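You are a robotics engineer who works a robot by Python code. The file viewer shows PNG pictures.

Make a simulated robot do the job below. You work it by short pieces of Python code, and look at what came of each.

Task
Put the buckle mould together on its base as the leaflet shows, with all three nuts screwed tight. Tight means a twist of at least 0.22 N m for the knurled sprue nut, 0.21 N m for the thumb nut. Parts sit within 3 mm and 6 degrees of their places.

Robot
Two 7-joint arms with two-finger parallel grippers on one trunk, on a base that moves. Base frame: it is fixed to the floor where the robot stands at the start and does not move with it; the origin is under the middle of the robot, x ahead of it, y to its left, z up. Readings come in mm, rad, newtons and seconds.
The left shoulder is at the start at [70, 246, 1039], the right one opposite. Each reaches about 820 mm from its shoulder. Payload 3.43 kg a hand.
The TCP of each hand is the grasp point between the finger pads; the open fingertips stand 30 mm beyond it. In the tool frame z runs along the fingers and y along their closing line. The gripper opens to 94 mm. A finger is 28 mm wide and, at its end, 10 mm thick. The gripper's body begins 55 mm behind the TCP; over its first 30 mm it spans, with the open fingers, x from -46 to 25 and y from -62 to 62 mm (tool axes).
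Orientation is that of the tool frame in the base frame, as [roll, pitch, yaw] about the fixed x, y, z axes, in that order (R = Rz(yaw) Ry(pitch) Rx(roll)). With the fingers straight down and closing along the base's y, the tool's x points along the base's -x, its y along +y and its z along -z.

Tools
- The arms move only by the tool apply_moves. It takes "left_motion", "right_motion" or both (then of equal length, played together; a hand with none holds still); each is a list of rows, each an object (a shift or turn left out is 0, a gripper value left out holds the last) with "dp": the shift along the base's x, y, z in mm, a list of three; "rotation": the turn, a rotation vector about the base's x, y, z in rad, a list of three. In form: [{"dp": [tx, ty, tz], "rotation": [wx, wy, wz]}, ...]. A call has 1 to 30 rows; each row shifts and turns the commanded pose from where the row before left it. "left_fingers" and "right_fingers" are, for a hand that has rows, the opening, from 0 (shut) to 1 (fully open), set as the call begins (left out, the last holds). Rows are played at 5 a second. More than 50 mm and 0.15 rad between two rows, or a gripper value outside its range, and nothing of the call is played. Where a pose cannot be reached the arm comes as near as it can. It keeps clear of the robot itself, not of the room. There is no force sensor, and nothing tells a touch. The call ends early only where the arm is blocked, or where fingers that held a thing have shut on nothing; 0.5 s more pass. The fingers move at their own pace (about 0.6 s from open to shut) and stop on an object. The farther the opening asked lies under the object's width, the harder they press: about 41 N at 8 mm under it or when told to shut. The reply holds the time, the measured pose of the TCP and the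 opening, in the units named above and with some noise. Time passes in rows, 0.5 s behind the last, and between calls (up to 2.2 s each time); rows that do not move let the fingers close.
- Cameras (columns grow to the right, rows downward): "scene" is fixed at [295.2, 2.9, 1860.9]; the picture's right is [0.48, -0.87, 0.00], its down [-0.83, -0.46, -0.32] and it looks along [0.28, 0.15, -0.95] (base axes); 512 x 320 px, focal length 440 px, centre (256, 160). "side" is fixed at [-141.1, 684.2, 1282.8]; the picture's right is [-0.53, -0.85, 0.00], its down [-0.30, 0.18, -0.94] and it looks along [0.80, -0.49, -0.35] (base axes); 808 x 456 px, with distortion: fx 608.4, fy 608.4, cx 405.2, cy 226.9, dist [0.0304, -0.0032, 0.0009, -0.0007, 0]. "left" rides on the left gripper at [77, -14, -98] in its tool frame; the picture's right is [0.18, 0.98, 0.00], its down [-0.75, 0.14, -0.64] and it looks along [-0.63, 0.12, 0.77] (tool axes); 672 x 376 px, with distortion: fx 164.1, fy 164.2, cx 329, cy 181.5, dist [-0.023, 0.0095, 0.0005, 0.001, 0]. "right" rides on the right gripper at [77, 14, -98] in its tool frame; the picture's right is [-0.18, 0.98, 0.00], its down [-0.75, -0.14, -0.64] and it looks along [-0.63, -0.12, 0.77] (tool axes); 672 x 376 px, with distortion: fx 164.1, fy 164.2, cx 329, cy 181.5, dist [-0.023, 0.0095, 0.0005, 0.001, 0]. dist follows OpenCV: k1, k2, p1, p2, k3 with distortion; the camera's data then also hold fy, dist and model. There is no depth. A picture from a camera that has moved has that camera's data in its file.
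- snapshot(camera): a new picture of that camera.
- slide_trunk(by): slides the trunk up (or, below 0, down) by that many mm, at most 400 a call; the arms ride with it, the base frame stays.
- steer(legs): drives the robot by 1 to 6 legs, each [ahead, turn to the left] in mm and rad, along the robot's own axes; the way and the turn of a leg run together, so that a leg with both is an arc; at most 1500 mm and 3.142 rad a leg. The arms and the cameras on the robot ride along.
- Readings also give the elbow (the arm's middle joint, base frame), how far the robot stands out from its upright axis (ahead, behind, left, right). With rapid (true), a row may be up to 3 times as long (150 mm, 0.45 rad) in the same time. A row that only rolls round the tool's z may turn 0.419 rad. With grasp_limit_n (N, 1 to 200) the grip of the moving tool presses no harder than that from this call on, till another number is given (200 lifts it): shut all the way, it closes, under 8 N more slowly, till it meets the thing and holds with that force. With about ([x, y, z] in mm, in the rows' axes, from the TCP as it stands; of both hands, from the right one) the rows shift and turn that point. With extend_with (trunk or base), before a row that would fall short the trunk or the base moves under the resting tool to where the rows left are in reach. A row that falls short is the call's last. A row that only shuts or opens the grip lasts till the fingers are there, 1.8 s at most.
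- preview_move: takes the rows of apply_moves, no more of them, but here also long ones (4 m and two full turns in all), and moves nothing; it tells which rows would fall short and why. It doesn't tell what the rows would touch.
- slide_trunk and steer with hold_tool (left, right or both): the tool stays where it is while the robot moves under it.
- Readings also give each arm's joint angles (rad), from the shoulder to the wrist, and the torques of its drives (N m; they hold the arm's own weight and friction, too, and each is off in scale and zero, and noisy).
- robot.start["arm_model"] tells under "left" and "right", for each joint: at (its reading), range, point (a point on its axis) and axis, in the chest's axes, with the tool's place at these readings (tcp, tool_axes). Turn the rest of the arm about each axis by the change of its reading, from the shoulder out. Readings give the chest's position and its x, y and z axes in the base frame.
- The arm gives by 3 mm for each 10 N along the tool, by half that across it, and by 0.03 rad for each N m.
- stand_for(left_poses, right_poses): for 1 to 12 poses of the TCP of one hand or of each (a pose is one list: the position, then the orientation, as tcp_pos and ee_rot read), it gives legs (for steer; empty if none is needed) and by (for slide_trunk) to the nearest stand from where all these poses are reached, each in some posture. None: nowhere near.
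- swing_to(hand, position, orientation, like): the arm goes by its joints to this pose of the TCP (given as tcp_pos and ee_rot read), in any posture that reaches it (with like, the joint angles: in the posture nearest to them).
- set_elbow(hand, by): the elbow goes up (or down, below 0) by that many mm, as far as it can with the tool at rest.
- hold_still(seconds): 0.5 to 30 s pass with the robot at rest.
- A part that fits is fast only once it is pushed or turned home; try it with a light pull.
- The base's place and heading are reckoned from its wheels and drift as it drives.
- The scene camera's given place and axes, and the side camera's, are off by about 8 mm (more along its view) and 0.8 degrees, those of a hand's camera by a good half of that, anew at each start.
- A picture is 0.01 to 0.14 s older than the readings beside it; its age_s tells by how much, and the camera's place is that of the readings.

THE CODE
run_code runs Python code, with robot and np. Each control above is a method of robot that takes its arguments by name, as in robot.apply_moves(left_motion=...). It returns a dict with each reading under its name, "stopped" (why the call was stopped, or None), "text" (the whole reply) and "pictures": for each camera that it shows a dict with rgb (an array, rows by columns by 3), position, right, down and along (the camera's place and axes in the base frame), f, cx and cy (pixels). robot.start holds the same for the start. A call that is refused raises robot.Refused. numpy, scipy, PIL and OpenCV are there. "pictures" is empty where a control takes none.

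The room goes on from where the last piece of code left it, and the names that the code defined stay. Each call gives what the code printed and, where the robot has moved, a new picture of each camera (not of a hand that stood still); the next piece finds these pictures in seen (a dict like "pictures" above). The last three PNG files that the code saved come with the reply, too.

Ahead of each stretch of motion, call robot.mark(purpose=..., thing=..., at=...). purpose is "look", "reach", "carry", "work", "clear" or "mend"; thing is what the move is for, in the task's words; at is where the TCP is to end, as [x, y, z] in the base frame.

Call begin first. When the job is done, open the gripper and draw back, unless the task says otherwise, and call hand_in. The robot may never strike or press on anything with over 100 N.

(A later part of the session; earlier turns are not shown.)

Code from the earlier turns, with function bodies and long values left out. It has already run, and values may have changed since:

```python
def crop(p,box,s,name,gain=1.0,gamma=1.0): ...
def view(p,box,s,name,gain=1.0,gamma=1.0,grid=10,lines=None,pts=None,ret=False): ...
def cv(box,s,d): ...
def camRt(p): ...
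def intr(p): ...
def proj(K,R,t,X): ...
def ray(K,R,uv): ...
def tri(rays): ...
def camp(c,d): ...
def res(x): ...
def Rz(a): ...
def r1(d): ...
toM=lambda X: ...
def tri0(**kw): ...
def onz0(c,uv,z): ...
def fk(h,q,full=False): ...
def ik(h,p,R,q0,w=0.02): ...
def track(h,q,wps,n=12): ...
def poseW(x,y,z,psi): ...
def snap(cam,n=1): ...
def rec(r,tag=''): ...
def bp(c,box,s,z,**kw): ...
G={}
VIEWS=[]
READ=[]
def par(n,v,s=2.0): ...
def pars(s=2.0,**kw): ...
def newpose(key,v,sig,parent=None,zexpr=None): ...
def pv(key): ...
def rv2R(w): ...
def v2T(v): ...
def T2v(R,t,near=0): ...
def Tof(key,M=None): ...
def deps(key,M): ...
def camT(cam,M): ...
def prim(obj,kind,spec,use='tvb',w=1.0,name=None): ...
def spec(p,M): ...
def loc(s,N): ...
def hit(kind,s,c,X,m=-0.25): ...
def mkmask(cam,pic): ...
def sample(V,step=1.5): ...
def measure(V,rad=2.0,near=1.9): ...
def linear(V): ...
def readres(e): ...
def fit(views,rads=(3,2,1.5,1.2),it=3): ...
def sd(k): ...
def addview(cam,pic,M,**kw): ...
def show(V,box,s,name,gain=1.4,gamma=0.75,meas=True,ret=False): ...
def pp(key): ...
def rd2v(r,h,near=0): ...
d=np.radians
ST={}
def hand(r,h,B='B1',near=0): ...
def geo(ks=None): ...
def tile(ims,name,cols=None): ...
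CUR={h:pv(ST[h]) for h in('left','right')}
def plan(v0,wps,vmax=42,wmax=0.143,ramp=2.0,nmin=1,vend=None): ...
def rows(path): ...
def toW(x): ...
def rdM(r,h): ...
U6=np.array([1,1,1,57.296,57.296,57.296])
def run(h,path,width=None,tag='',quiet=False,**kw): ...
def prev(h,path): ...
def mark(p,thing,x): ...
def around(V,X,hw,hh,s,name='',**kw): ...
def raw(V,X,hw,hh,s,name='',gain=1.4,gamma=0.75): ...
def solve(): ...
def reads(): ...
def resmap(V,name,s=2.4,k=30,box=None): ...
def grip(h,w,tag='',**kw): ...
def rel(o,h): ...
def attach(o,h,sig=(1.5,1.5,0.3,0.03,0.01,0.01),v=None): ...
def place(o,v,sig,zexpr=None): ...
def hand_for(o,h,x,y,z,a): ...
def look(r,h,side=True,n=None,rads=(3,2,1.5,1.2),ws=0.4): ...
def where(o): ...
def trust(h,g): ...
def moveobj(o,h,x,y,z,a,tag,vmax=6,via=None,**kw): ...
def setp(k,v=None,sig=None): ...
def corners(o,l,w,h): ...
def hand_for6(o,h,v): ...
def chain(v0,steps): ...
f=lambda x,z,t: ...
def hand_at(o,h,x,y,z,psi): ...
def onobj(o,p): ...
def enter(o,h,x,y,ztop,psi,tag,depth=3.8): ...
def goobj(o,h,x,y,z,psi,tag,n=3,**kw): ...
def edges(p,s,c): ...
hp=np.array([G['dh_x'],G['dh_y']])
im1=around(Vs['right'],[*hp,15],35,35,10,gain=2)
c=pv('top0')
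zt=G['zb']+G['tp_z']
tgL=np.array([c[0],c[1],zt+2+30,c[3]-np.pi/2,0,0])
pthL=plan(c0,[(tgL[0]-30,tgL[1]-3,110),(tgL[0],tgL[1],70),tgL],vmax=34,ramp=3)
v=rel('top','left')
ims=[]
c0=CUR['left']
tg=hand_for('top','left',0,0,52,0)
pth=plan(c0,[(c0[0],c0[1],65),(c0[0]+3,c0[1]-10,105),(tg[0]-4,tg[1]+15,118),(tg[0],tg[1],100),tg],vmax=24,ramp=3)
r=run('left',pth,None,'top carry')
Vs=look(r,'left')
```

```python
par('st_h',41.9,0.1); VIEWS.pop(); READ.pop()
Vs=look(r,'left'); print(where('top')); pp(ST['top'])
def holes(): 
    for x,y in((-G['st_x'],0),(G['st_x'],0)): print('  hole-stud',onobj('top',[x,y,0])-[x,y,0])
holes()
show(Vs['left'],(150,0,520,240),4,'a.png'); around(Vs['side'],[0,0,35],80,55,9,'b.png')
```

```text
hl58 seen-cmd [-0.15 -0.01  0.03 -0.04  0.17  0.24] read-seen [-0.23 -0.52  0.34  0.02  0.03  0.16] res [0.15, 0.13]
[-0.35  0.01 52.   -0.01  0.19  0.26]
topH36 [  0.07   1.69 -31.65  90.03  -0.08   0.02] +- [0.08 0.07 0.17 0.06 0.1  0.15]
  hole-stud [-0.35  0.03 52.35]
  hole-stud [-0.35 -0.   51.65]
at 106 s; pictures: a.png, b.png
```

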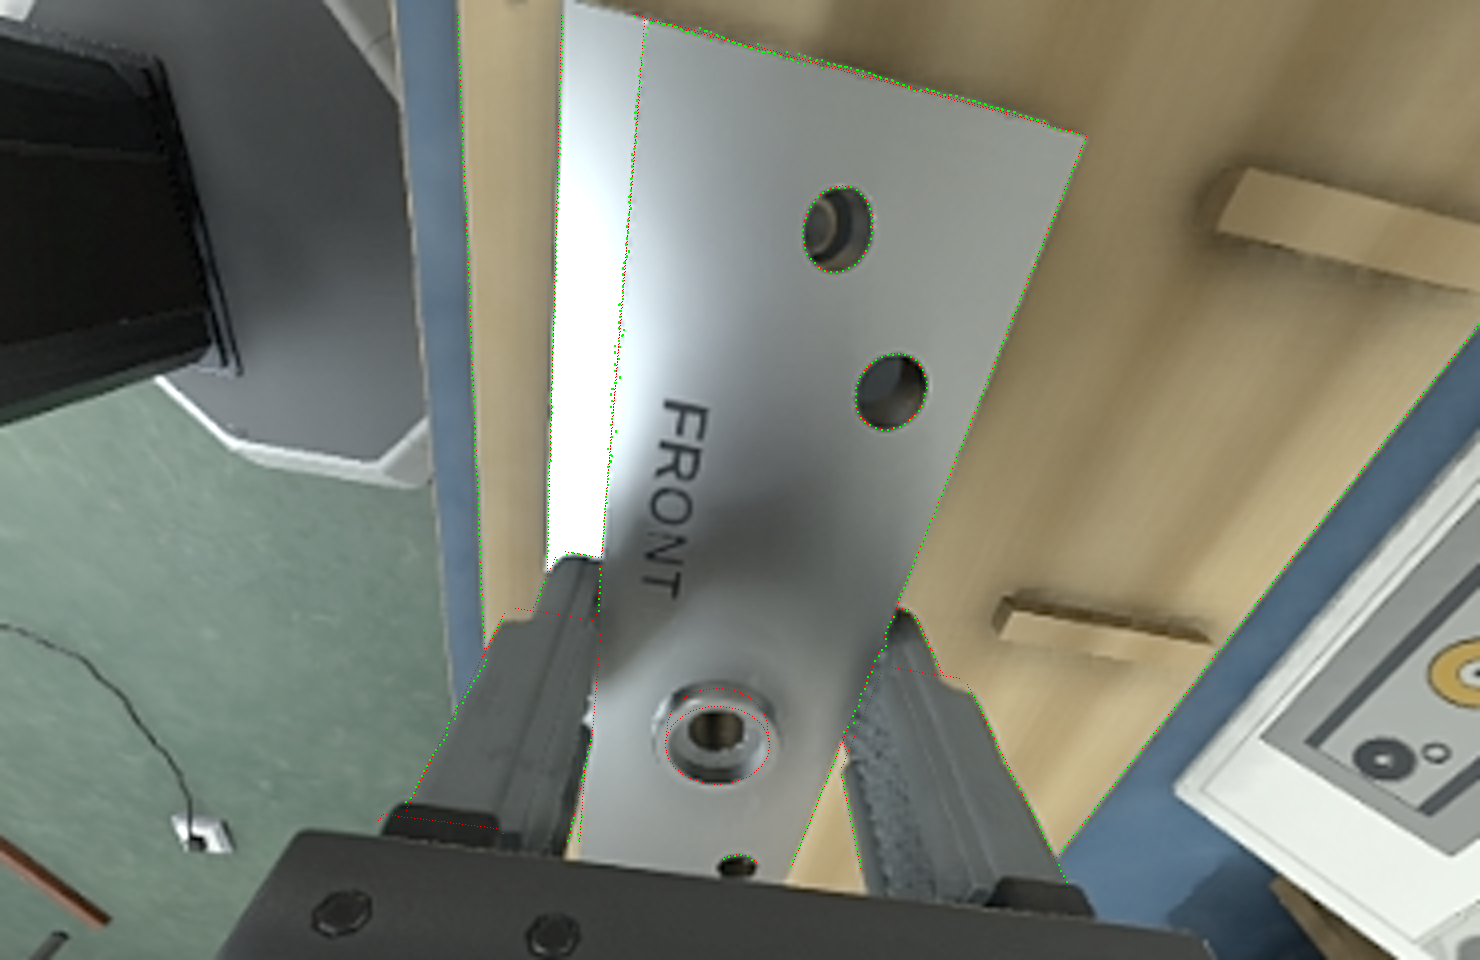

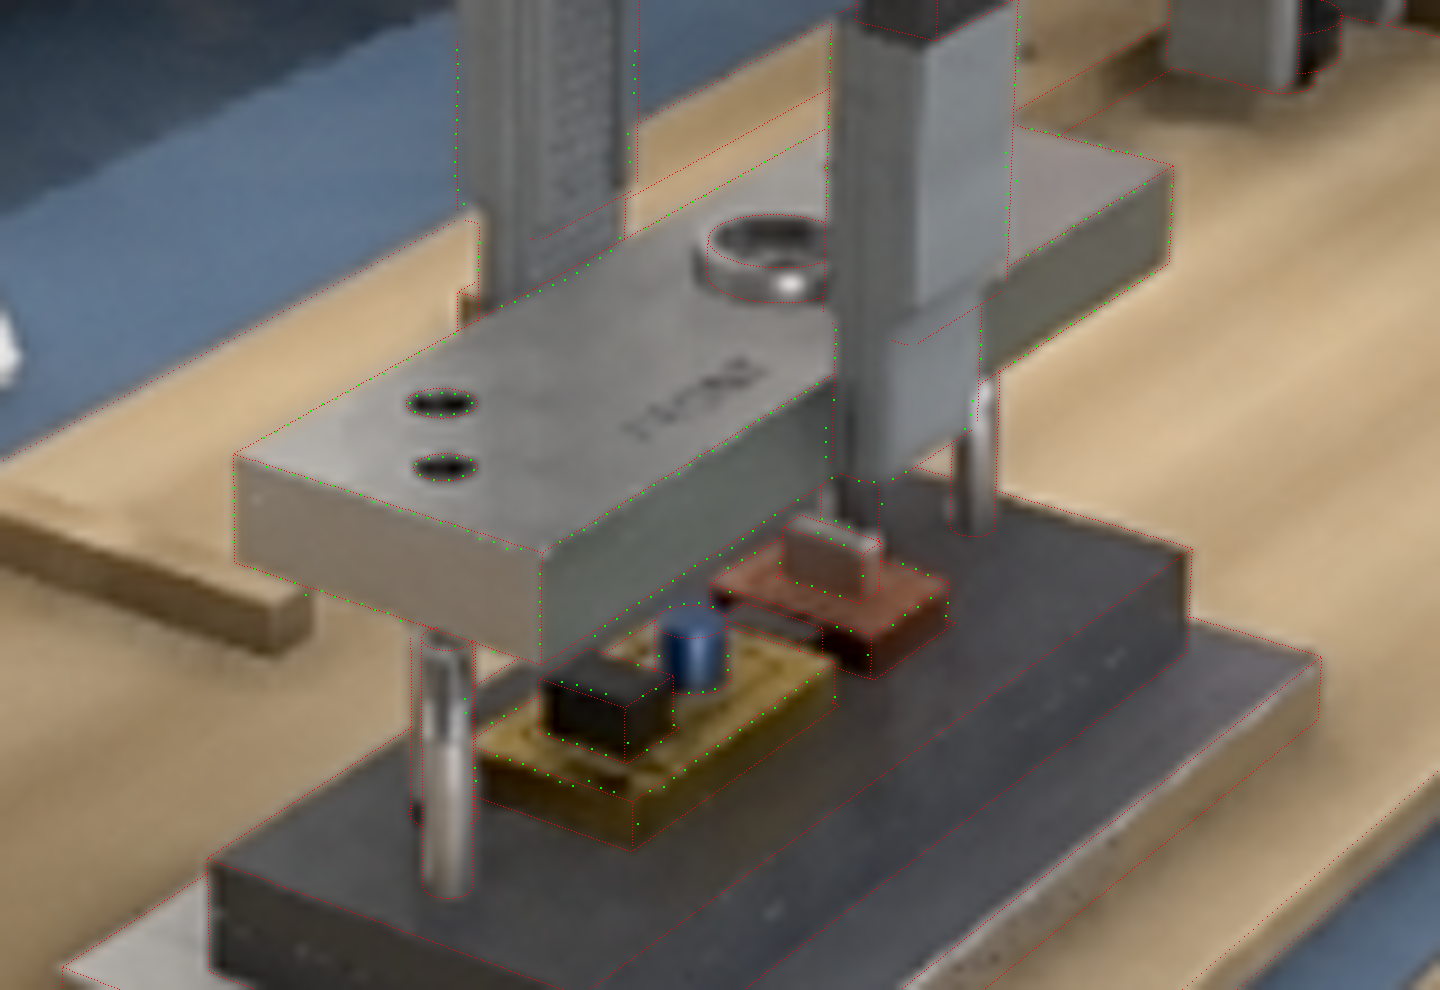

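```python
trust('left',0.65)
ft=lambda z,x=0,y=0,a=0:hand_for('top','left',x,y,z,a)
r=run('left',chain(CUR['left'],[(ft(45),2),(ft(37.5),3)]),None,'top studs')
Vs=look(r,'left'); w=where('top'); print(w); pp(ST['top']); holes()
if w[2]<39:
    trust('left',0.45)
    r=run('left',chain(CUR['left'],[(ft(29.5),3)]),None,'top dowels')
    Vs=look(r,'left'); w=where('top'); print(w); pp(ST['top']); holes()
show(Vs['left'],(250,0,450,200),4,'a.png'); around(Vs['side'],[0,0,25],80,55,7,'b.png')
```

```text
top studs t 107.8 stop None cmd [ -1.73   0.08  69.14 -90.03  -0.02  -0.08] read-cmd [ 1.24 -0.73  0.65  0.07  0.16 -0.09] w 56.1 
   q [2.71, -0.066, 0.545, 1.775, 0.106, -1.134, -0.625] tau [15.61, 7.0, 3.27, -12.12, 0.15, 0.16, 0.16] [-619.0, 221.0]
hl59 seen-cmd [ 1.16 -0.32  0.81  0.    0.14 -0.11] read-seen [ 0.08 -0.4  -0.16  0.06  0.03  0.02] res [0.12, 0.15]
[ 1.24 -0.25 38.29 -0.01  0.13 -0.12]
topH36 [  0.07   1.71 -31.66  90.02  -0.07   0.01] +- [0.06 0.06 0.16 0.05 0.07 0.14]
  hole-stud [ 1.24 -0.23 38.13]
  hole-stud [ 1.24 -0.26 38.45]
top dowels t 108.7 stop None cmd [ -1.75   0.08  61.16 -90.02  -0.01  -0.07] read-cmd [0.76 0.76 2.03 0.05 0.05 0.02] w 56.1 
   q [2.697, -0.073, 0.541, 1.78, 0.096, -1.112, -0.632] tau [15.58, 6.76, 3.01, -11.23, 0.05, 0.27, 0.12] [-619.0, 221.0]
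hl60 seen-cmd [ 1.23  0.1   0.95 -0.03  0.01 -0.07] read-seen [-0.46  0.65  1.05  0.08  0.04  0.08] res [0.11, 0.16]
[ 1.3   0.11 30.38 -0.06  0.05 -0.1 ]
topH36 [  0.07   1.75 -31.73  89.99  -0.04   0.05] +- [0.05 0.05 0.15 0.04 0.06 0.13]
  hole-stud [ 1.3   0.19 30.25]
  hole-stud [ 1.3   0.04 30.52]
at 109 s; pictures: scene, left, side, a.png, b.png
```

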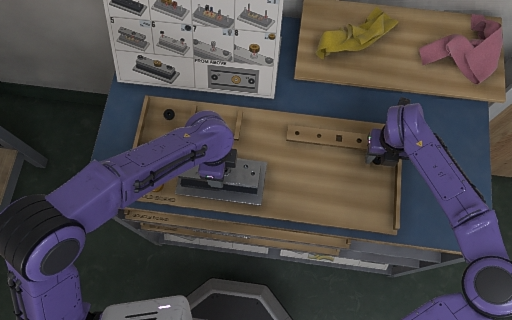

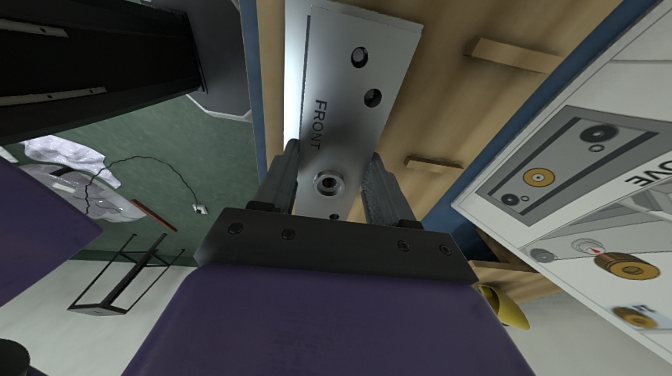

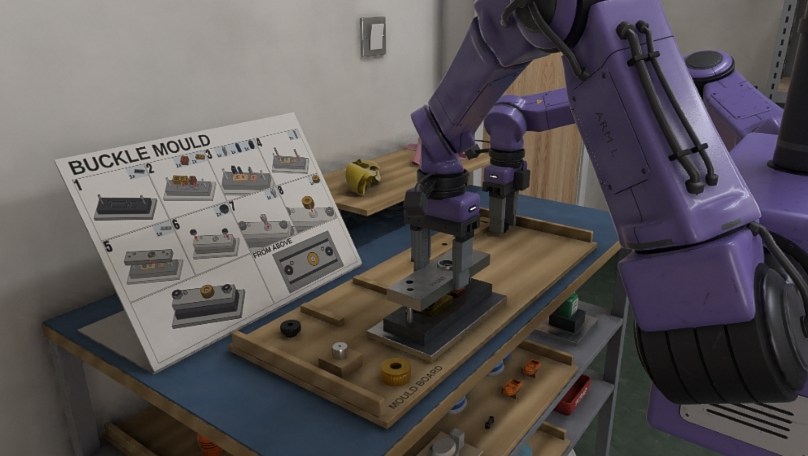

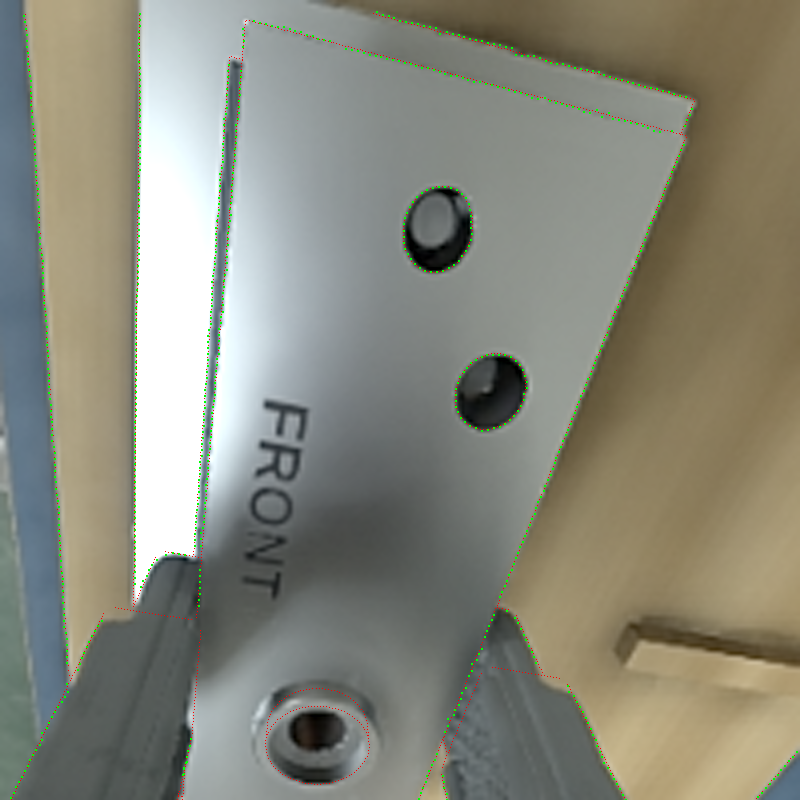

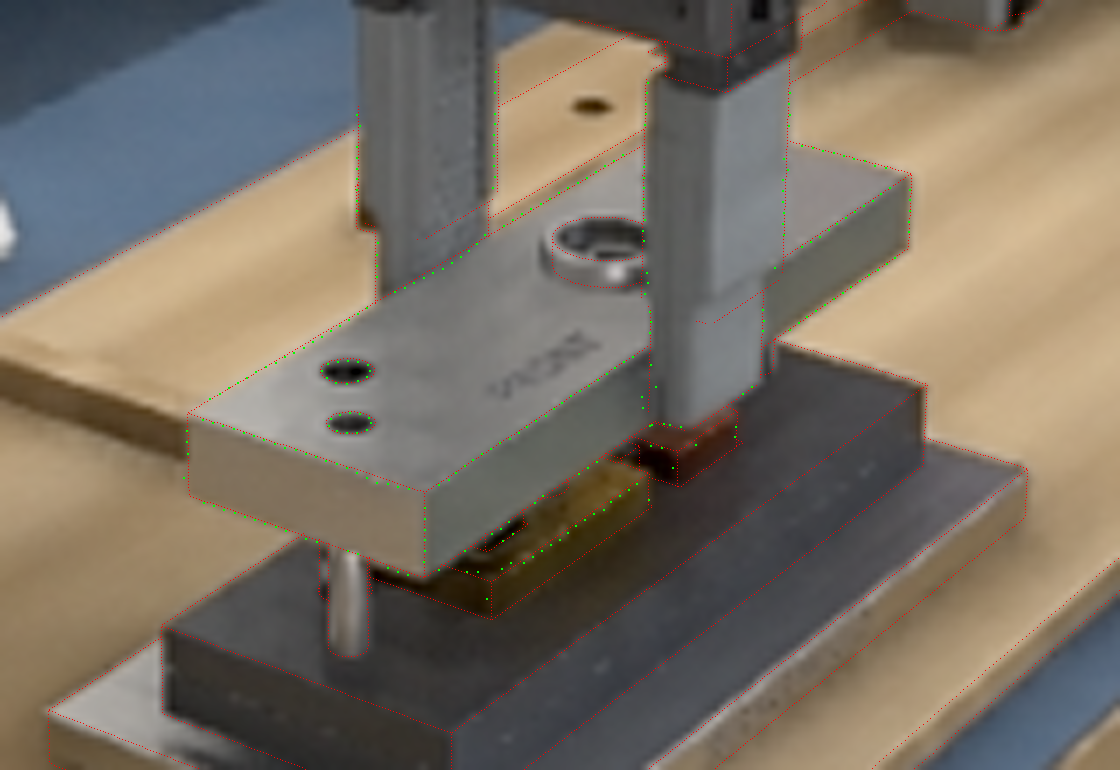

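```python
trust('left',[0.95,0.4,0.6,0.4,0.4,0.4])
r=run('left',chain(CUR['left'],[(ft(27),1),(ft(14),4)]),None,'top cores')
Vs=look(r,'left'); w=where('top'); print(w); pp(ST['top']); holes()
show(Vs['left'],(250,0,450,200),4,'a.png'); around(Vs['side'],[0,0,25],80,55,7,'b.png')
```

```text
top cores t 110.2 stop None cmd [ -1.77   0.09  45.73 -89.99  -0.05  -0.04] read-cmd [-0.45  0.04 -0.07  0.02  0.08 -0.02] w 56.1 
   q [2.672, -0.082, 0.529, 1.796, 0.073, -1.059, -0.646] tau [15.76, 6.64, 2.72, -11.13, -0.04, 0.17, 0.14] [-619.0, 221.0]
hl61 seen-cmd [-0.64  0.13 -0.21 -0.06  0.07 -0.13] read-seen [ 0.18 -0.09  0.14  0.08  0.01  0.11] res [0.13, 0.13]
[-0.56  0.17 13.78 -0.07  0.08 -0.15]
topH36 [  0.07   1.76 -31.75  89.98  -0.02   0.06] +- [0.05 0.05 0.15 0.04 0.05 0.13]
  hole-stud [-0.56  0.27 13.58]
  hole-stud [-0.56  0.07 13.97]
at 110 s; pictures: scene, left, side, a.png, b.png
```

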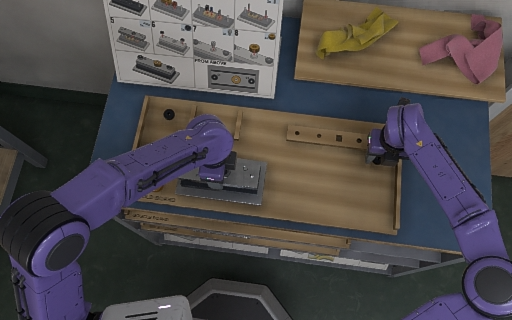

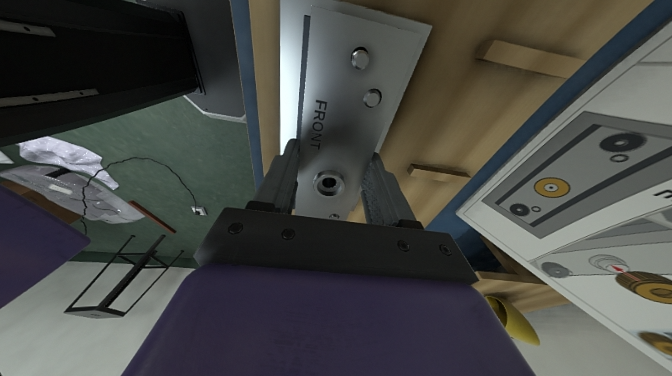

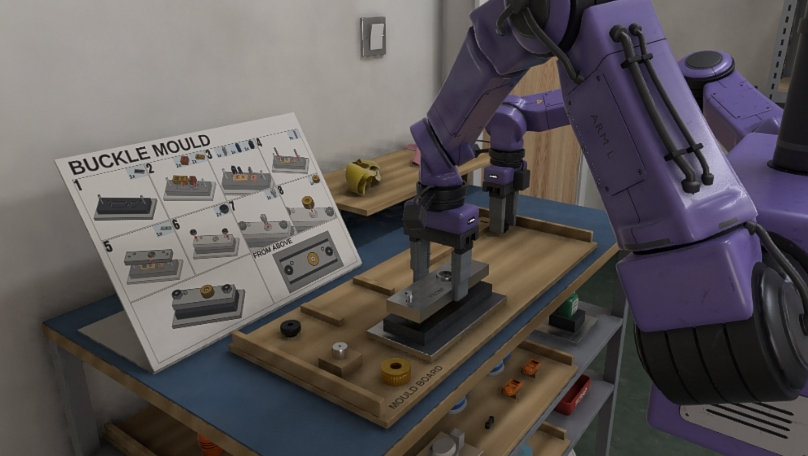

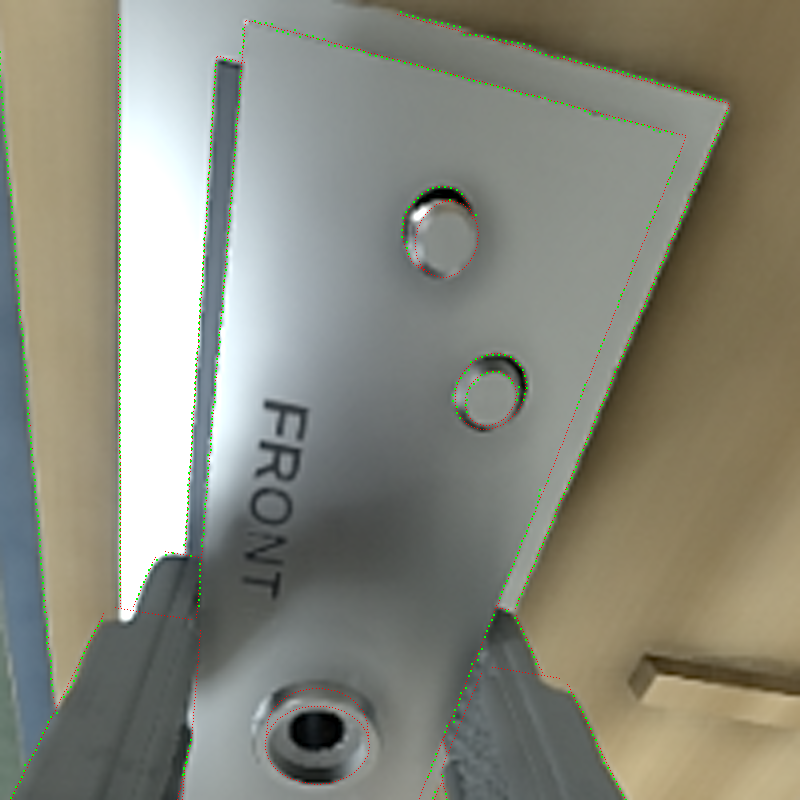

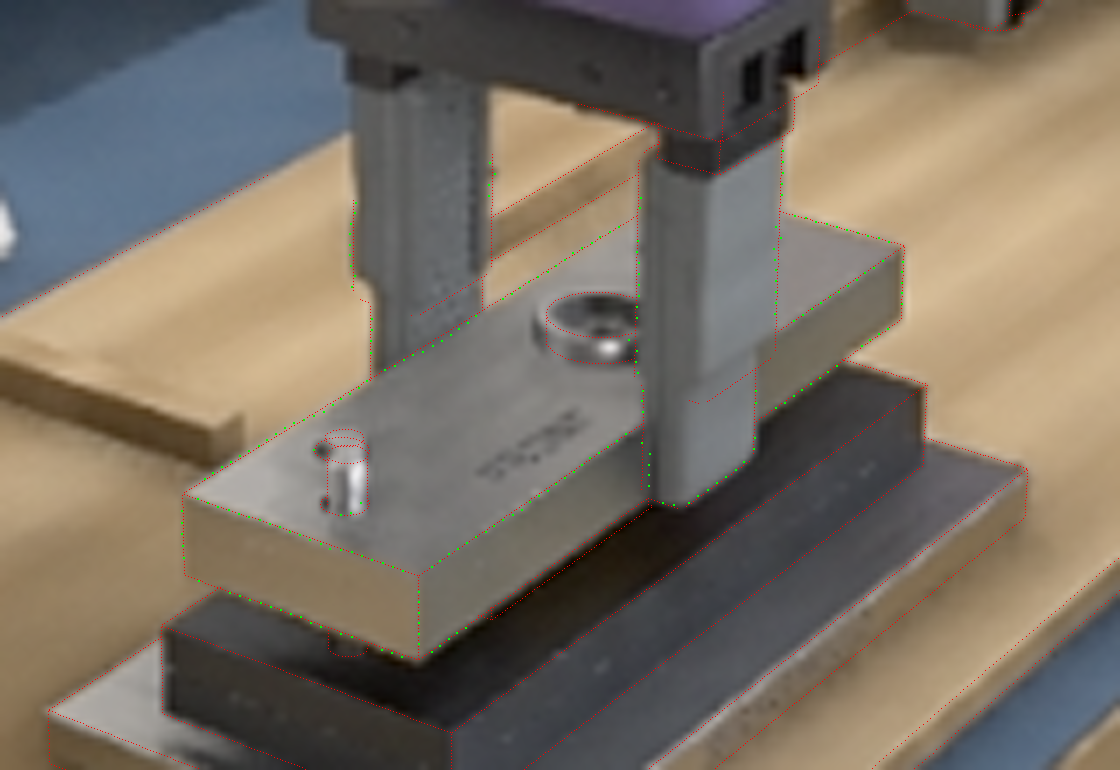

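```python
trust('left',0.5)
r=run('left',chain(CUR['left'],[(ft(5.5),4)]),None,'top home')
attach('top','left',(0.1,0.2,0.3,0.003,0.01,0.003))
Vs=look(r,'left'); w=where('top'); print(w); pp(ST['top']); holes()
show(Vs['left'],(250,0,450,200),4,'a.png'); around(Vs['side'],[0,0,25],80,55,7,'b.png')
```

```text
top home t 111.3 stop None cmd [ -1.77   0.1   37.25 -89.98  -0.06  -0.02] read-cmd [-0.92 -0.33  1.81  0.12 -0.03  0.13] w 56.1 
   q [2.66, -0.089, 0.527, 1.796, 0.066, -1.045, -0.649] tau [14.14, 5.74, 2.67, -9.74, 0.23, -0.02, 0.22] [-619.0, 221.0]
hl62 seen-cmd [-0.45  0.17  2.6  -0.08  0.03 -0.  ] read-seen [-0.46 -0.48 -0.8   0.2  -0.07  0.14] res [0.13, 0.15]
[-0.39  0.18  8.02 -0.09  0.07 -0.09]
topH37 [  0.07   1.81 -31.83  89.96   0.07   0.09] +- [0.07 0.06 0.16 0.06 0.1  0.15]
  hole-stud [-0.39  0.31  7.9 ]
  hole-stud [-0.39  0.06  8.14]
at 111 s; pictures: scene, left, side, a.png, b.png
```

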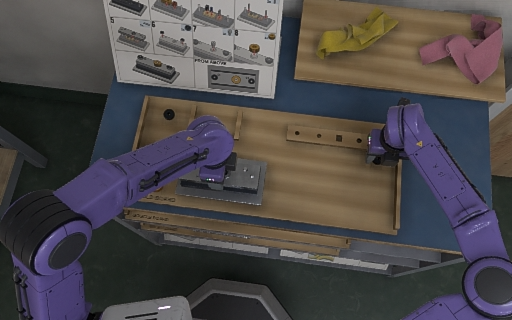

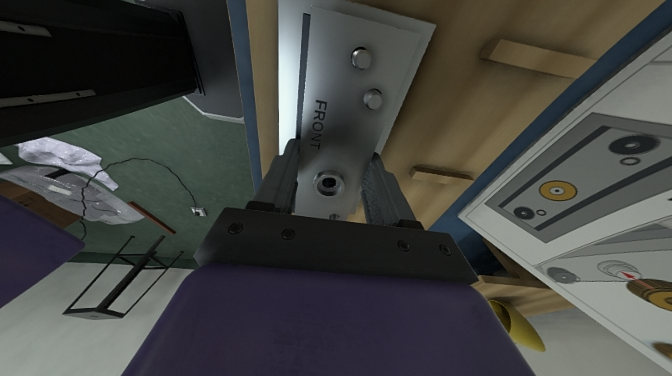

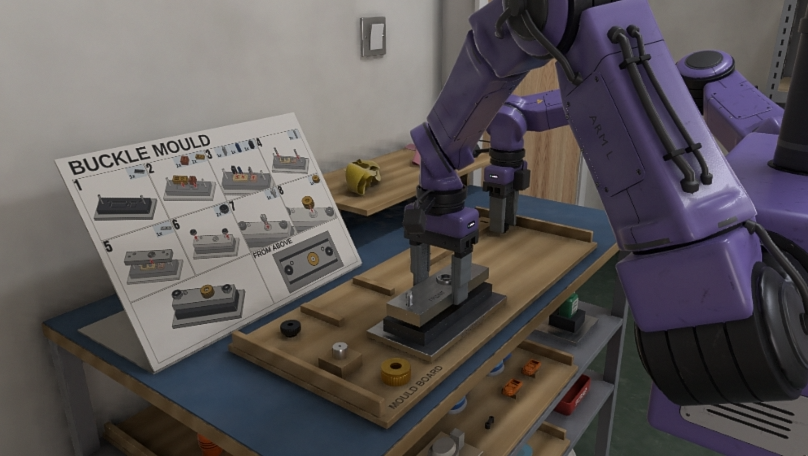

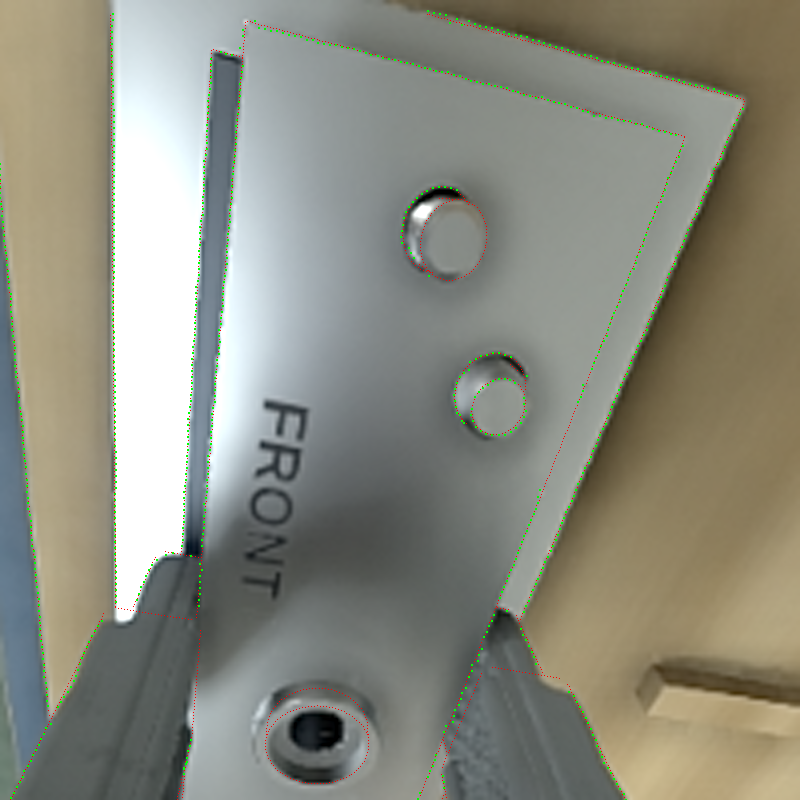

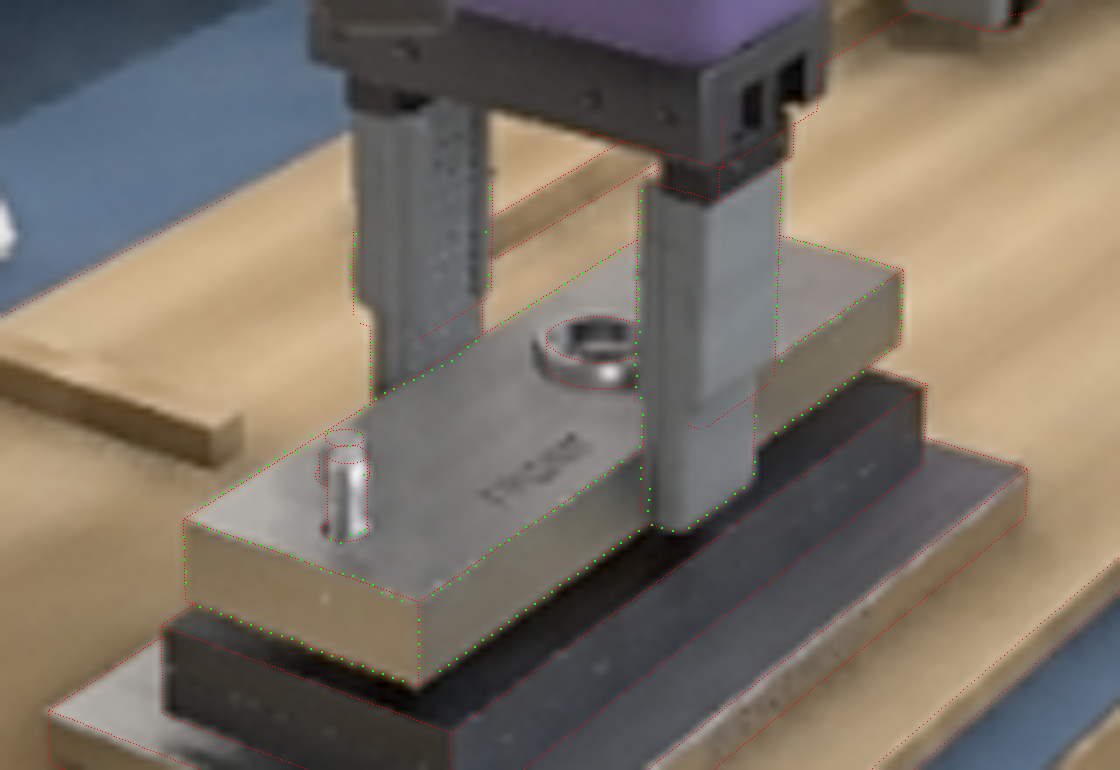

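```python
trust('left',[0.3,0.3,0,0.3,0.3,0.3])
mark('clear','top plate',CUR['left'])
r=grip('left',66,'top open')
place('top',[w[0],w[1],8,d(w[3]),0,0],[0.3,0.3,0.3,0.004,0.004,0.004])
for o in('black','blue','blade','brass','copper'): ST[o+'_']=ST[o]; ST[o]=None
for o,s_ in(('dw1',1),('dw2',-1)): place(o,[s_*G['dh_x'],G['dh_y'],-10,0,0,0],[0.4,0.4,0.3,0,0.02,0.02])
Vs=look(r,'left'); pp(ST['top']); pp(ST['dw2']); pp(ST['dw1'])
trust('left',0.4); c0=CUR['left']; c=pv('nutL0')
tg=np.array([c[0],c[1],G['zb']+10.3+30,d(55),0,0])
pth=plan(c0,[(c0[0],c0[1],85),(c0[0]-8,c0[1]+12,105),(tg[0]+10,tg[1]-8,100),(tg[0],tg[1],60),tg],vmax=36,ramp=2.5)
print(np.round(pth[:,:4]*U6[:4]).T)
s_=np.clip((np.arange(len(pth))-2)/(len(pth)-3),0,1)
prev('left',pth)
```

```text
top open t 112.9 stop None cmd [ -1.9    0.15  37.25 -90.    -0.05  -0.02] read-cmd [ 0.53  0.52  0.11  0.14 -0.1   0.13] w 66.1 
   q [2.649, -0.093, 0.524, 1.792, 0.063, -1.038, -0.651] tau [11.38, 3.99, 2.14, -7.63, -0.06, 0.14, 0.17] [-619.0, 221.0]
hl63 seen-cmd [ 0.14  0.4  -0.67 -0.04 -0.12  0.06] read-seen [0.39 0.12 0.76 0.18 0.02 0.07] res [0.13, 0.11]
topW38 [-0.23  0.28  8.02 -0.1   0.08 -0.04] +- [0.09 0.1  0.13 0.07 0.2  0.11]
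dw2W40 [-58.91  13.95 -10.     0.    -0.06   0.07] +- [0.36 0.36 0.28 0.   0.5  0.49]
dw1W39 [ 58.96  13.95 -10.     0.     0.01   0.  ] +- [0.39 0.38 0.3  0.   0.96 1.08]
[[  -2.   -2.   -2.   -3.   -7.  -16.  -28.  -41.  -53.  -66.  -79.  -92. -104. -117. -130. -141. -151. -156. -159. -159. -160. -160.]
 [   0.    0.    1.    2.    6.   16.   28.   40.   52.   63.   75.   87.   99.  110.  122.  132.  141.  146.  148.  148.  148.  148.]
 [  37.   40.   51.   67.   84.   94.   99.  100.  101.  101.  101.  100.   98.   95.   90.   83.   72.   56.   39.   22.   12.    8.]
 [ -90.  -88.  -84.  -76.  -68.  -61.  -53.  -45.  -37.  -29.  -21.  -14.   -6.    2.   10.   18.   26.   33.   41.   49.   53.   55.]]
every row is in reach
at 113 s; pictures: scene, left, side
```

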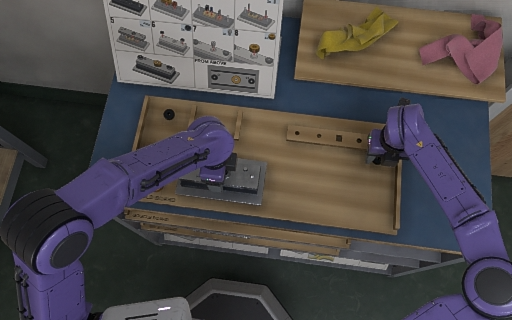

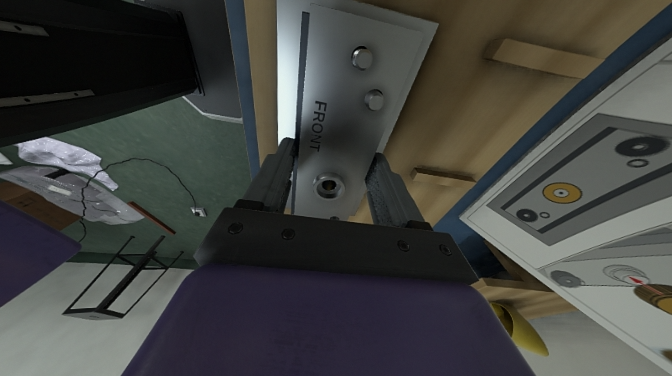

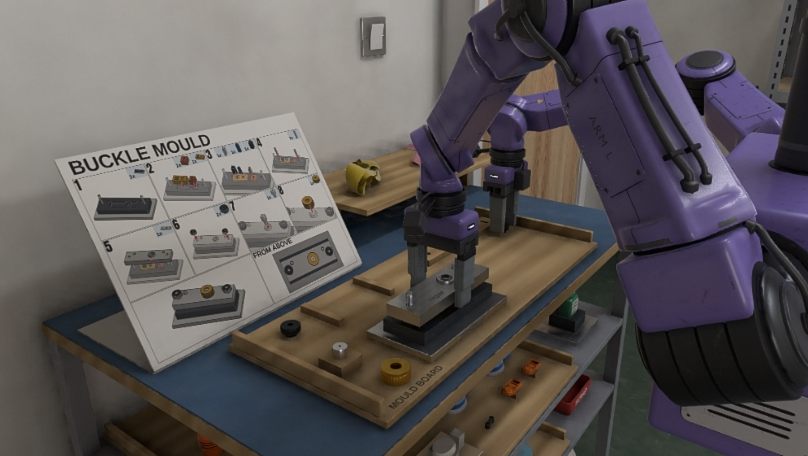

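```python
def yawwin(p,i0,i1,ramp=1.5):
    n=len(p)-1; t=np.linspace(0,n,n*20+1); sp=np.clip(np.minimum(t-i0,n-i1-t)/ramp,0,1); s=np.r_[0,np.cumsum((sp[1:]+sp[:-1])/2)]; s=(s/s[-1])[::20]
    p=p.copy(); p[:,3]=p[0,3]+(p[-1,3]-p[0,3])*s; assert np.abs(np.diff(p[:,3])).max()<0.149,np.abs(np.diff(p[:,3])).max(); return p
tg[3]=d(45)
pth=yawwin(plan(c0,[(c0[0],c0[1],85),(c0[0]-8,c0[1]+12,105),(tg[0]+10,tg[1]-8,100),(tg[0],tg[1],60),tg],vmax=36,ramp=2.5,nmin=20),2,0)
mark('reach','thumb nut',tg)
r=run('left',pth,None,'nutL reach')
Vs=look(r,'left'); print(rel('nutL','left')*U6); print([l for l in r['text'].split('\n') if 'allow' in l])
around(Vs['left'],[c[0],c[1],-18],60,35,10,'b.png')
```

```text
nutL reach t 117.5 stop None cmd [-159.51  148.34    8.19   45.      0.      0.  ] read-cmd [ 1.66  0.48 -0.15  0.03 -0.06  0.06] w 66.1 
   q [2.307, -0.208, -0.112, 1.288, 0.595, -1.222, 1.065] tau [16.15, 1.83, -1.51, -8.18, 0.1, 0.03, 0.18] [-619.0, 221.0]
hl64 seen-cmd [ 1.49  0.41 -0.06 -0.05 -0.06  0.09] read-seen [ 0.16  0.07 -0.08  0.08 -0.01 -0.03] res [0.13, 0.11]
[ -1.26   0.76 -40.24 -44.95  -0.03  -0.11]
["left joints allow a turn about the tool's z of: [4.887, -1.047]"]
at 117 s; pictures: scene, left, side, b.png
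```

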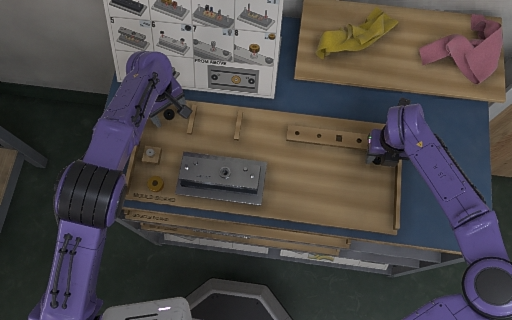

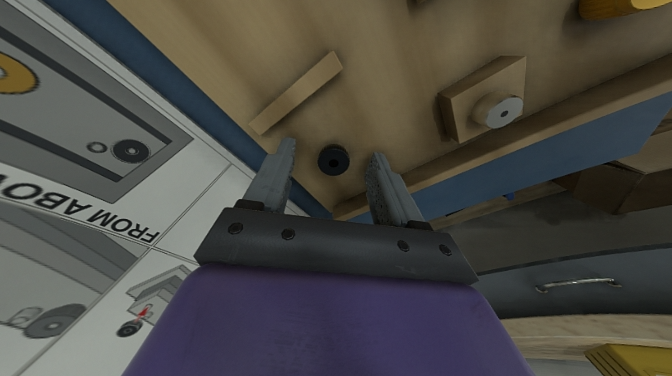

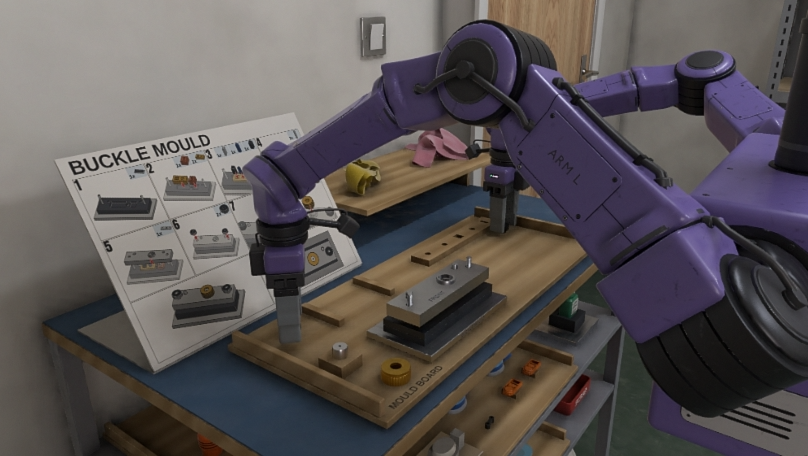

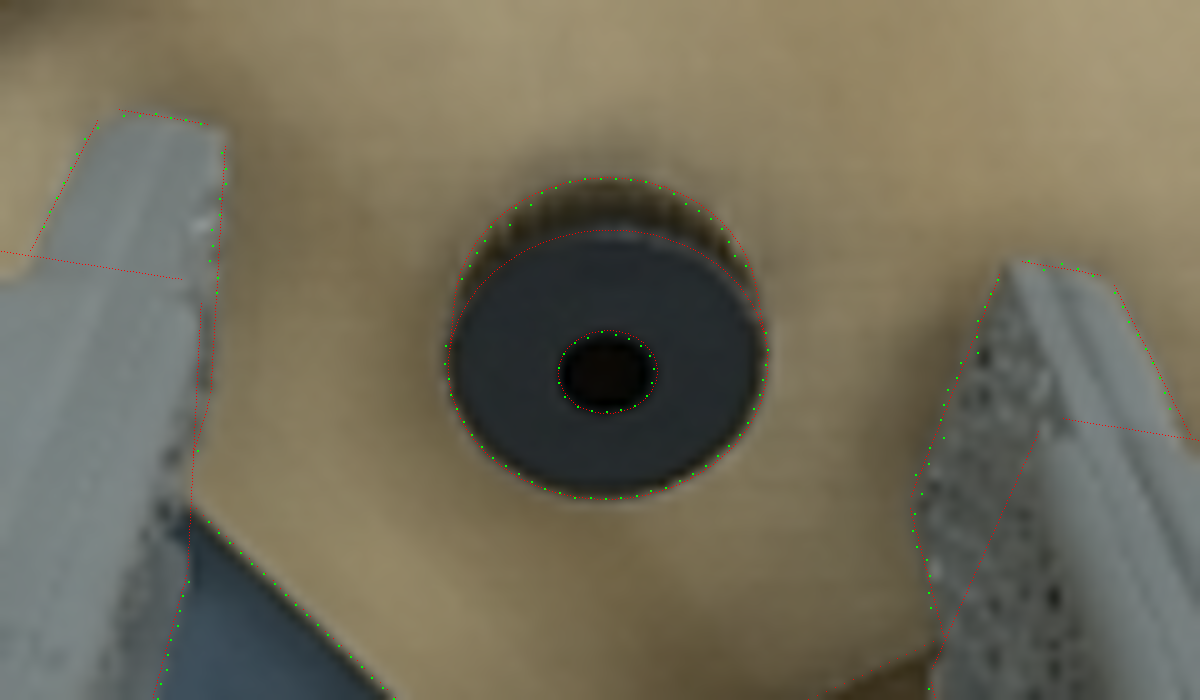

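```python
trust('left',0.7); c=pv('nutL0'); tg[:2]=c[:2]
r=run('left',[CUR['left'],tg,tg],0,'nutL grip',grasp_limit_n=20)
place('nutL',pv('nutL0'),[0.7,0.7,0.1,0,0.003,0.003],'zb')
Vs=look(r,'left',rads=(2,1.5,1.2)); v=rel('nutL','left'); print(v*U6)
v[0]=0; v[5]=0
attach('nutL','left',(0.2,0.4,0.2,0,0.01,0.003),v)
trust('left',0.4); c0=CUR['left']
for ps in(90,110,130,150):
    tg=hand_at('nutL','left',-G['st_x'],0,46,d(ps))
    pth=plan(c0,[(c0[0],c0[1],60),(c0[0]+8,c0[1]-14,105),(tg[0]-4,tg[1]+8,122),(tg[0],tg[1],105),tg],vmax=30,ramp=2.5)
    print(ps,len(pth)); prev('left',pth)
```

```text
nutL grip t 118.6 stop None cmd [-159.51  148.35    8.19   45.      0.      0.  ] read-cmd [ 0.76 -0.47  0.05  0.03 -0.11  0.02] w 41.2 
   q [2.309, -0.208, -0.112, 1.29, 0.595, -1.222, 1.063] tau [16.77, 0.77, -0.98, -7.62, 0.04, 0.0, 0.22] [-619.0, 221.0]
hl65 seen-cmd [ 0.72 -0.04  0.13 -0.01 -0.15  0.1 ] read-seen [ 0.03 -0.42 -0.08  0.03  0.04 -0.08] res [0.11, 0.09]
[ -0.22   0.64 -40.44 -44.99   0.01  -0.18]
90 13
every row is in reach
110 13
every row is in reach
130 14
every row is in reach
150 17
every row is in reach
at 119 s; pictures: scene, left, side
```

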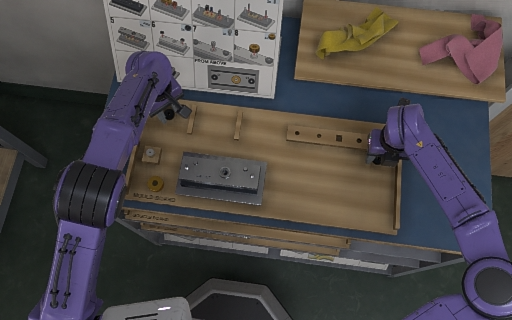

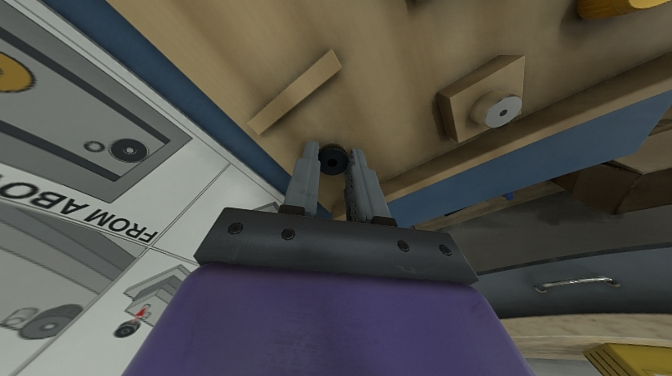

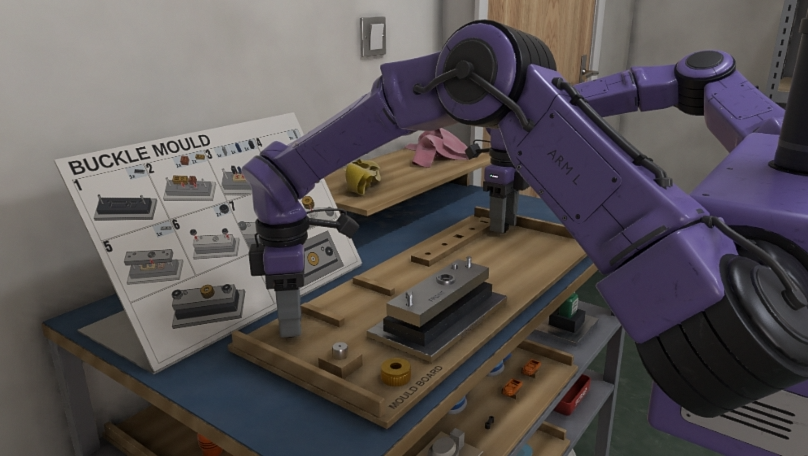

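```python
for V in Vs.values(): V['off']=True
r=grip('left',0,'nutL grip2')
place('nutL',pv('nutL0'),[0.7,0.7,0.1,0,0.003,0.003],'zb')
Vs=look(r,'left',rads=(2,1.5,1.2)); v=rel('nutL','left'); print(v*U6)
assert 25<r['left_width']<29
v[0]=0; v[5]=0
attach('nutL','left',(0.2,0.4,0.2,0,0.01,0.003),v)
trust('left',0.3); c0=CUR['left']; psi=d(135)
tg=hand_at('nutL','left',-G['st_x'],0,46.5,psi)
pth=plan(c0,[(c0[0],c0[1],60),(c0[0]+8,c0[1]-14,105),(tg[0]-4,tg[1]+8,122),(tg[0],tg[1],105),tg],vmax=28,ramp=2.5)
print(np.round(pth[:,:4]*U6[:4]).T)
mark('carry','thumb nut',hand_at('nutL','left',-G['st_x'],0,39,psi))
r=run('left',pth,None,'nutL carry')
Vs=look(r,'left'); print(where('nutL')); pp(ST['nutL']); print([l for l in r['text'].split('\n') if 'allow' in l])
tile([around(Vs['left'],[-77,0,50],35,35,10),around(Vs['side'],[-77,0,45],25,25,14)],'b.png')
```

```text
nutL grip2 t 119.4 stop None cmd [-159.22  148.34    8.24   45.     -0.06    0.04] read-cmd [ 0.54 -0.26  0.   -0.03 -0.13 -0.18] w 27.1 
   q [2.309, -0.204, -0.112, 1.29, 0.595, -1.222, 1.063] tau [16.01, 0.74, -1.23, -8.18, -0.04, 0.05, 0.22] [-619.0, 221.0]
hl66 seen-cmd [ 0.44  0.07 -0.1  -0.03 -0.06 -0.16] read-seen [ 0.1  -0.34  0.1  -0.   -0.07 -0.02] res [0.11, 0.1]
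[  0.04   0.61 -40.25 -44.97   0.16   0.01]
[[-159. -159. -159. -158. -155. -149. -140. -129. -119. -108.  -97.  -87.  -78.  -77.  -77.]
 [ 148.  148.  148.  146.  141.  130.  114.   96.   77.   58.   38.   19.    3.    0.    0.]
 [   8.   13.   26.   47.   68.   86.   98.  106.  111.  114.  115.  114.  104.   91.   87.]
 [  45.   47.   51.   59.   67.   74.   82.   90.   98.  106.  113.  121.  129.  133.  135.]]
nutL carry t 122.9 stop None cmd [-76.64   0.35  86.75 135.     0.11  -0.11] read-cmd [-0.92 -0.15  1.49 -0.08  0.32  0.05] w 26.9 
   q [2.915, -0.264, 0.211, 1.89, 0.555, -1.145, 2.796] tau [9.86, 4.23, -1.22, -7.86, -0.01, 0.14, 0.13] [-619.0, 221.0]
hl67 seen-cmd [-0.92 -0.5   1.21 -0.06  0.28  0.16] read-seen [-0.    0.34  0.28 -0.02  0.04 -0.1 ] res [0.1, 0.08]
[-77.97  -0.29  47.71  89.97   0.36   0.08]
nutLH44 [ -0.04   0.57 -40.25 -44.97   0.05  -0.01] +- [0.11 0.15 0.15 0.   0.49 0.17]
["left joints allow a turn about the tool's z of: [6.283, -0.175]"]
at 123 s; pictures: scene, left, side, b.png
```

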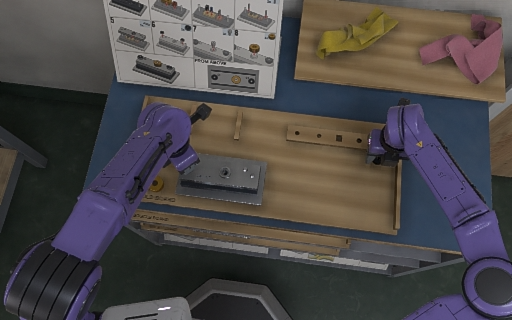

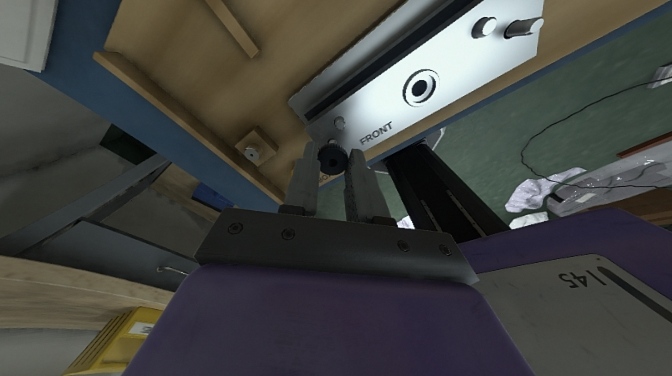

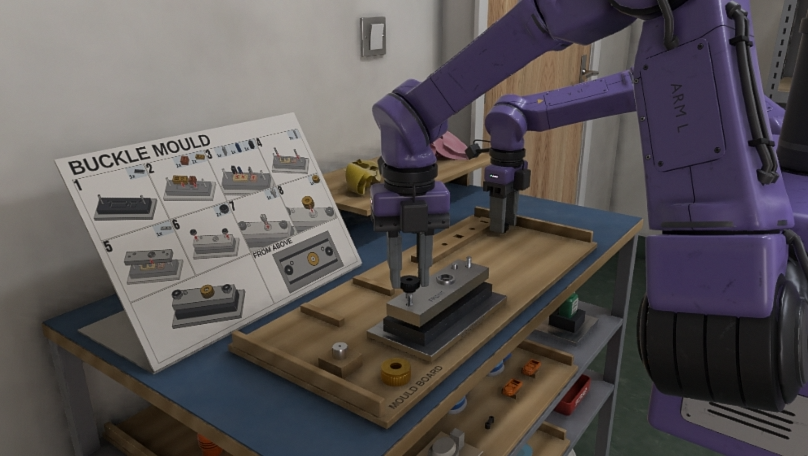

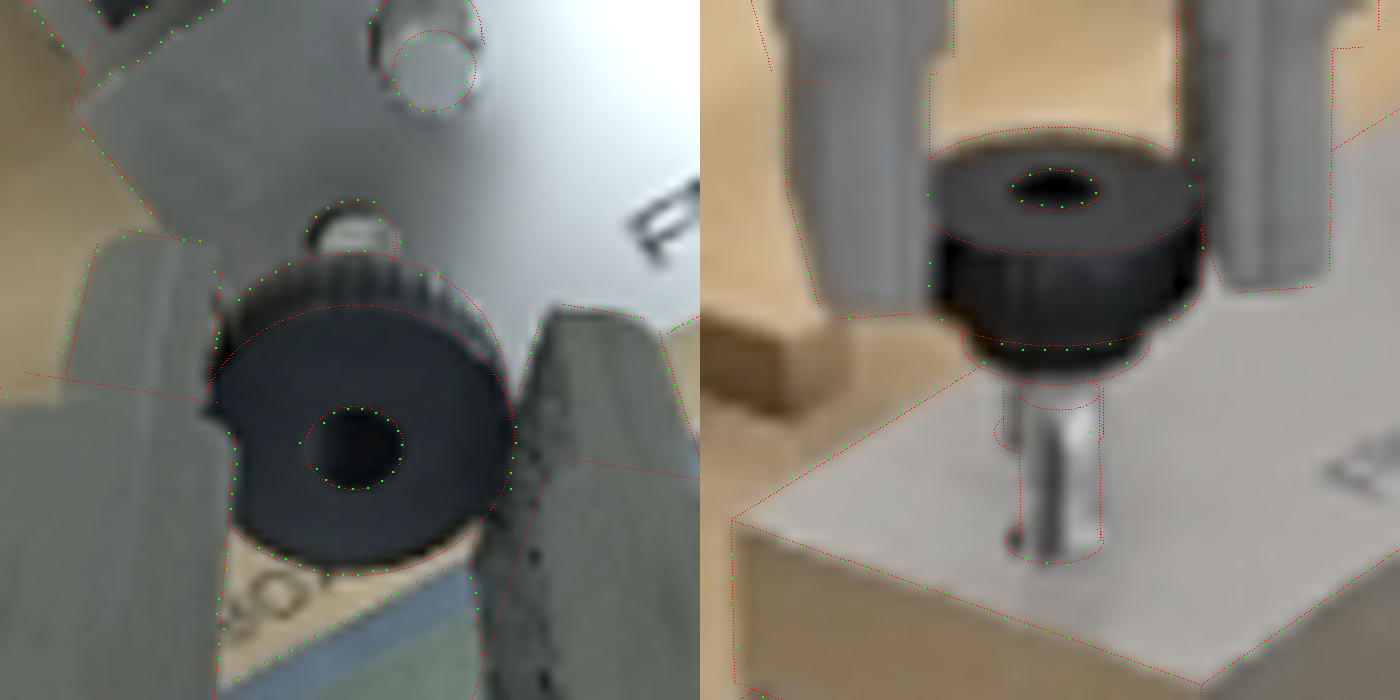

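```python
trust('left',0.7)
r=enter('nutL','left',-G['st_x'],0,42,psi,'nutL enter',depth=4)
attach('nutL','left',(0.1,0.3,0.3,0,0.02,0.003))
Vs=look(r,'left'); w=where('nutL'); print(w); pp(ST['nutL'])
tile([around(Vs['left'],[-77,0,50],35,35,10),around(Vs['side'],[-77,0,45],25,25,14)],'b.png')
```

```text
nutL enter t 124.1 stop None cmd [-76.64   0.41  78.25 135.     0.03  -0.04] read-cmd [-0.44  0.46 -0.81 -0.08  0.03 -0.07] w 26.9 
   q [2.89, -0.267, 0.208, 1.892, 0.553, -1.122, 2.784] tau [10.04, 5.1, -1.59, -7.32, -0.16, 0.11, 0.12] [-619.0, 221.0]
hl68 seen-cmd [-0.58  0.1  -0.67 -0.09 -0.13 -0.04] read-seen [ 0.13  0.35 -0.13  0.02  0.15 -0.03] res [0.1, 0.09]
[-77.47   0.1   37.36  89.94   0.22  -0.41]
nutLH45 [ -0.02   0.46 -40.22 -44.97  -0.46   0.01] +- [0.08 0.16 0.17 0.   0.69 0.17]
at 124 s; pictures: scene, left, side, b.png
```

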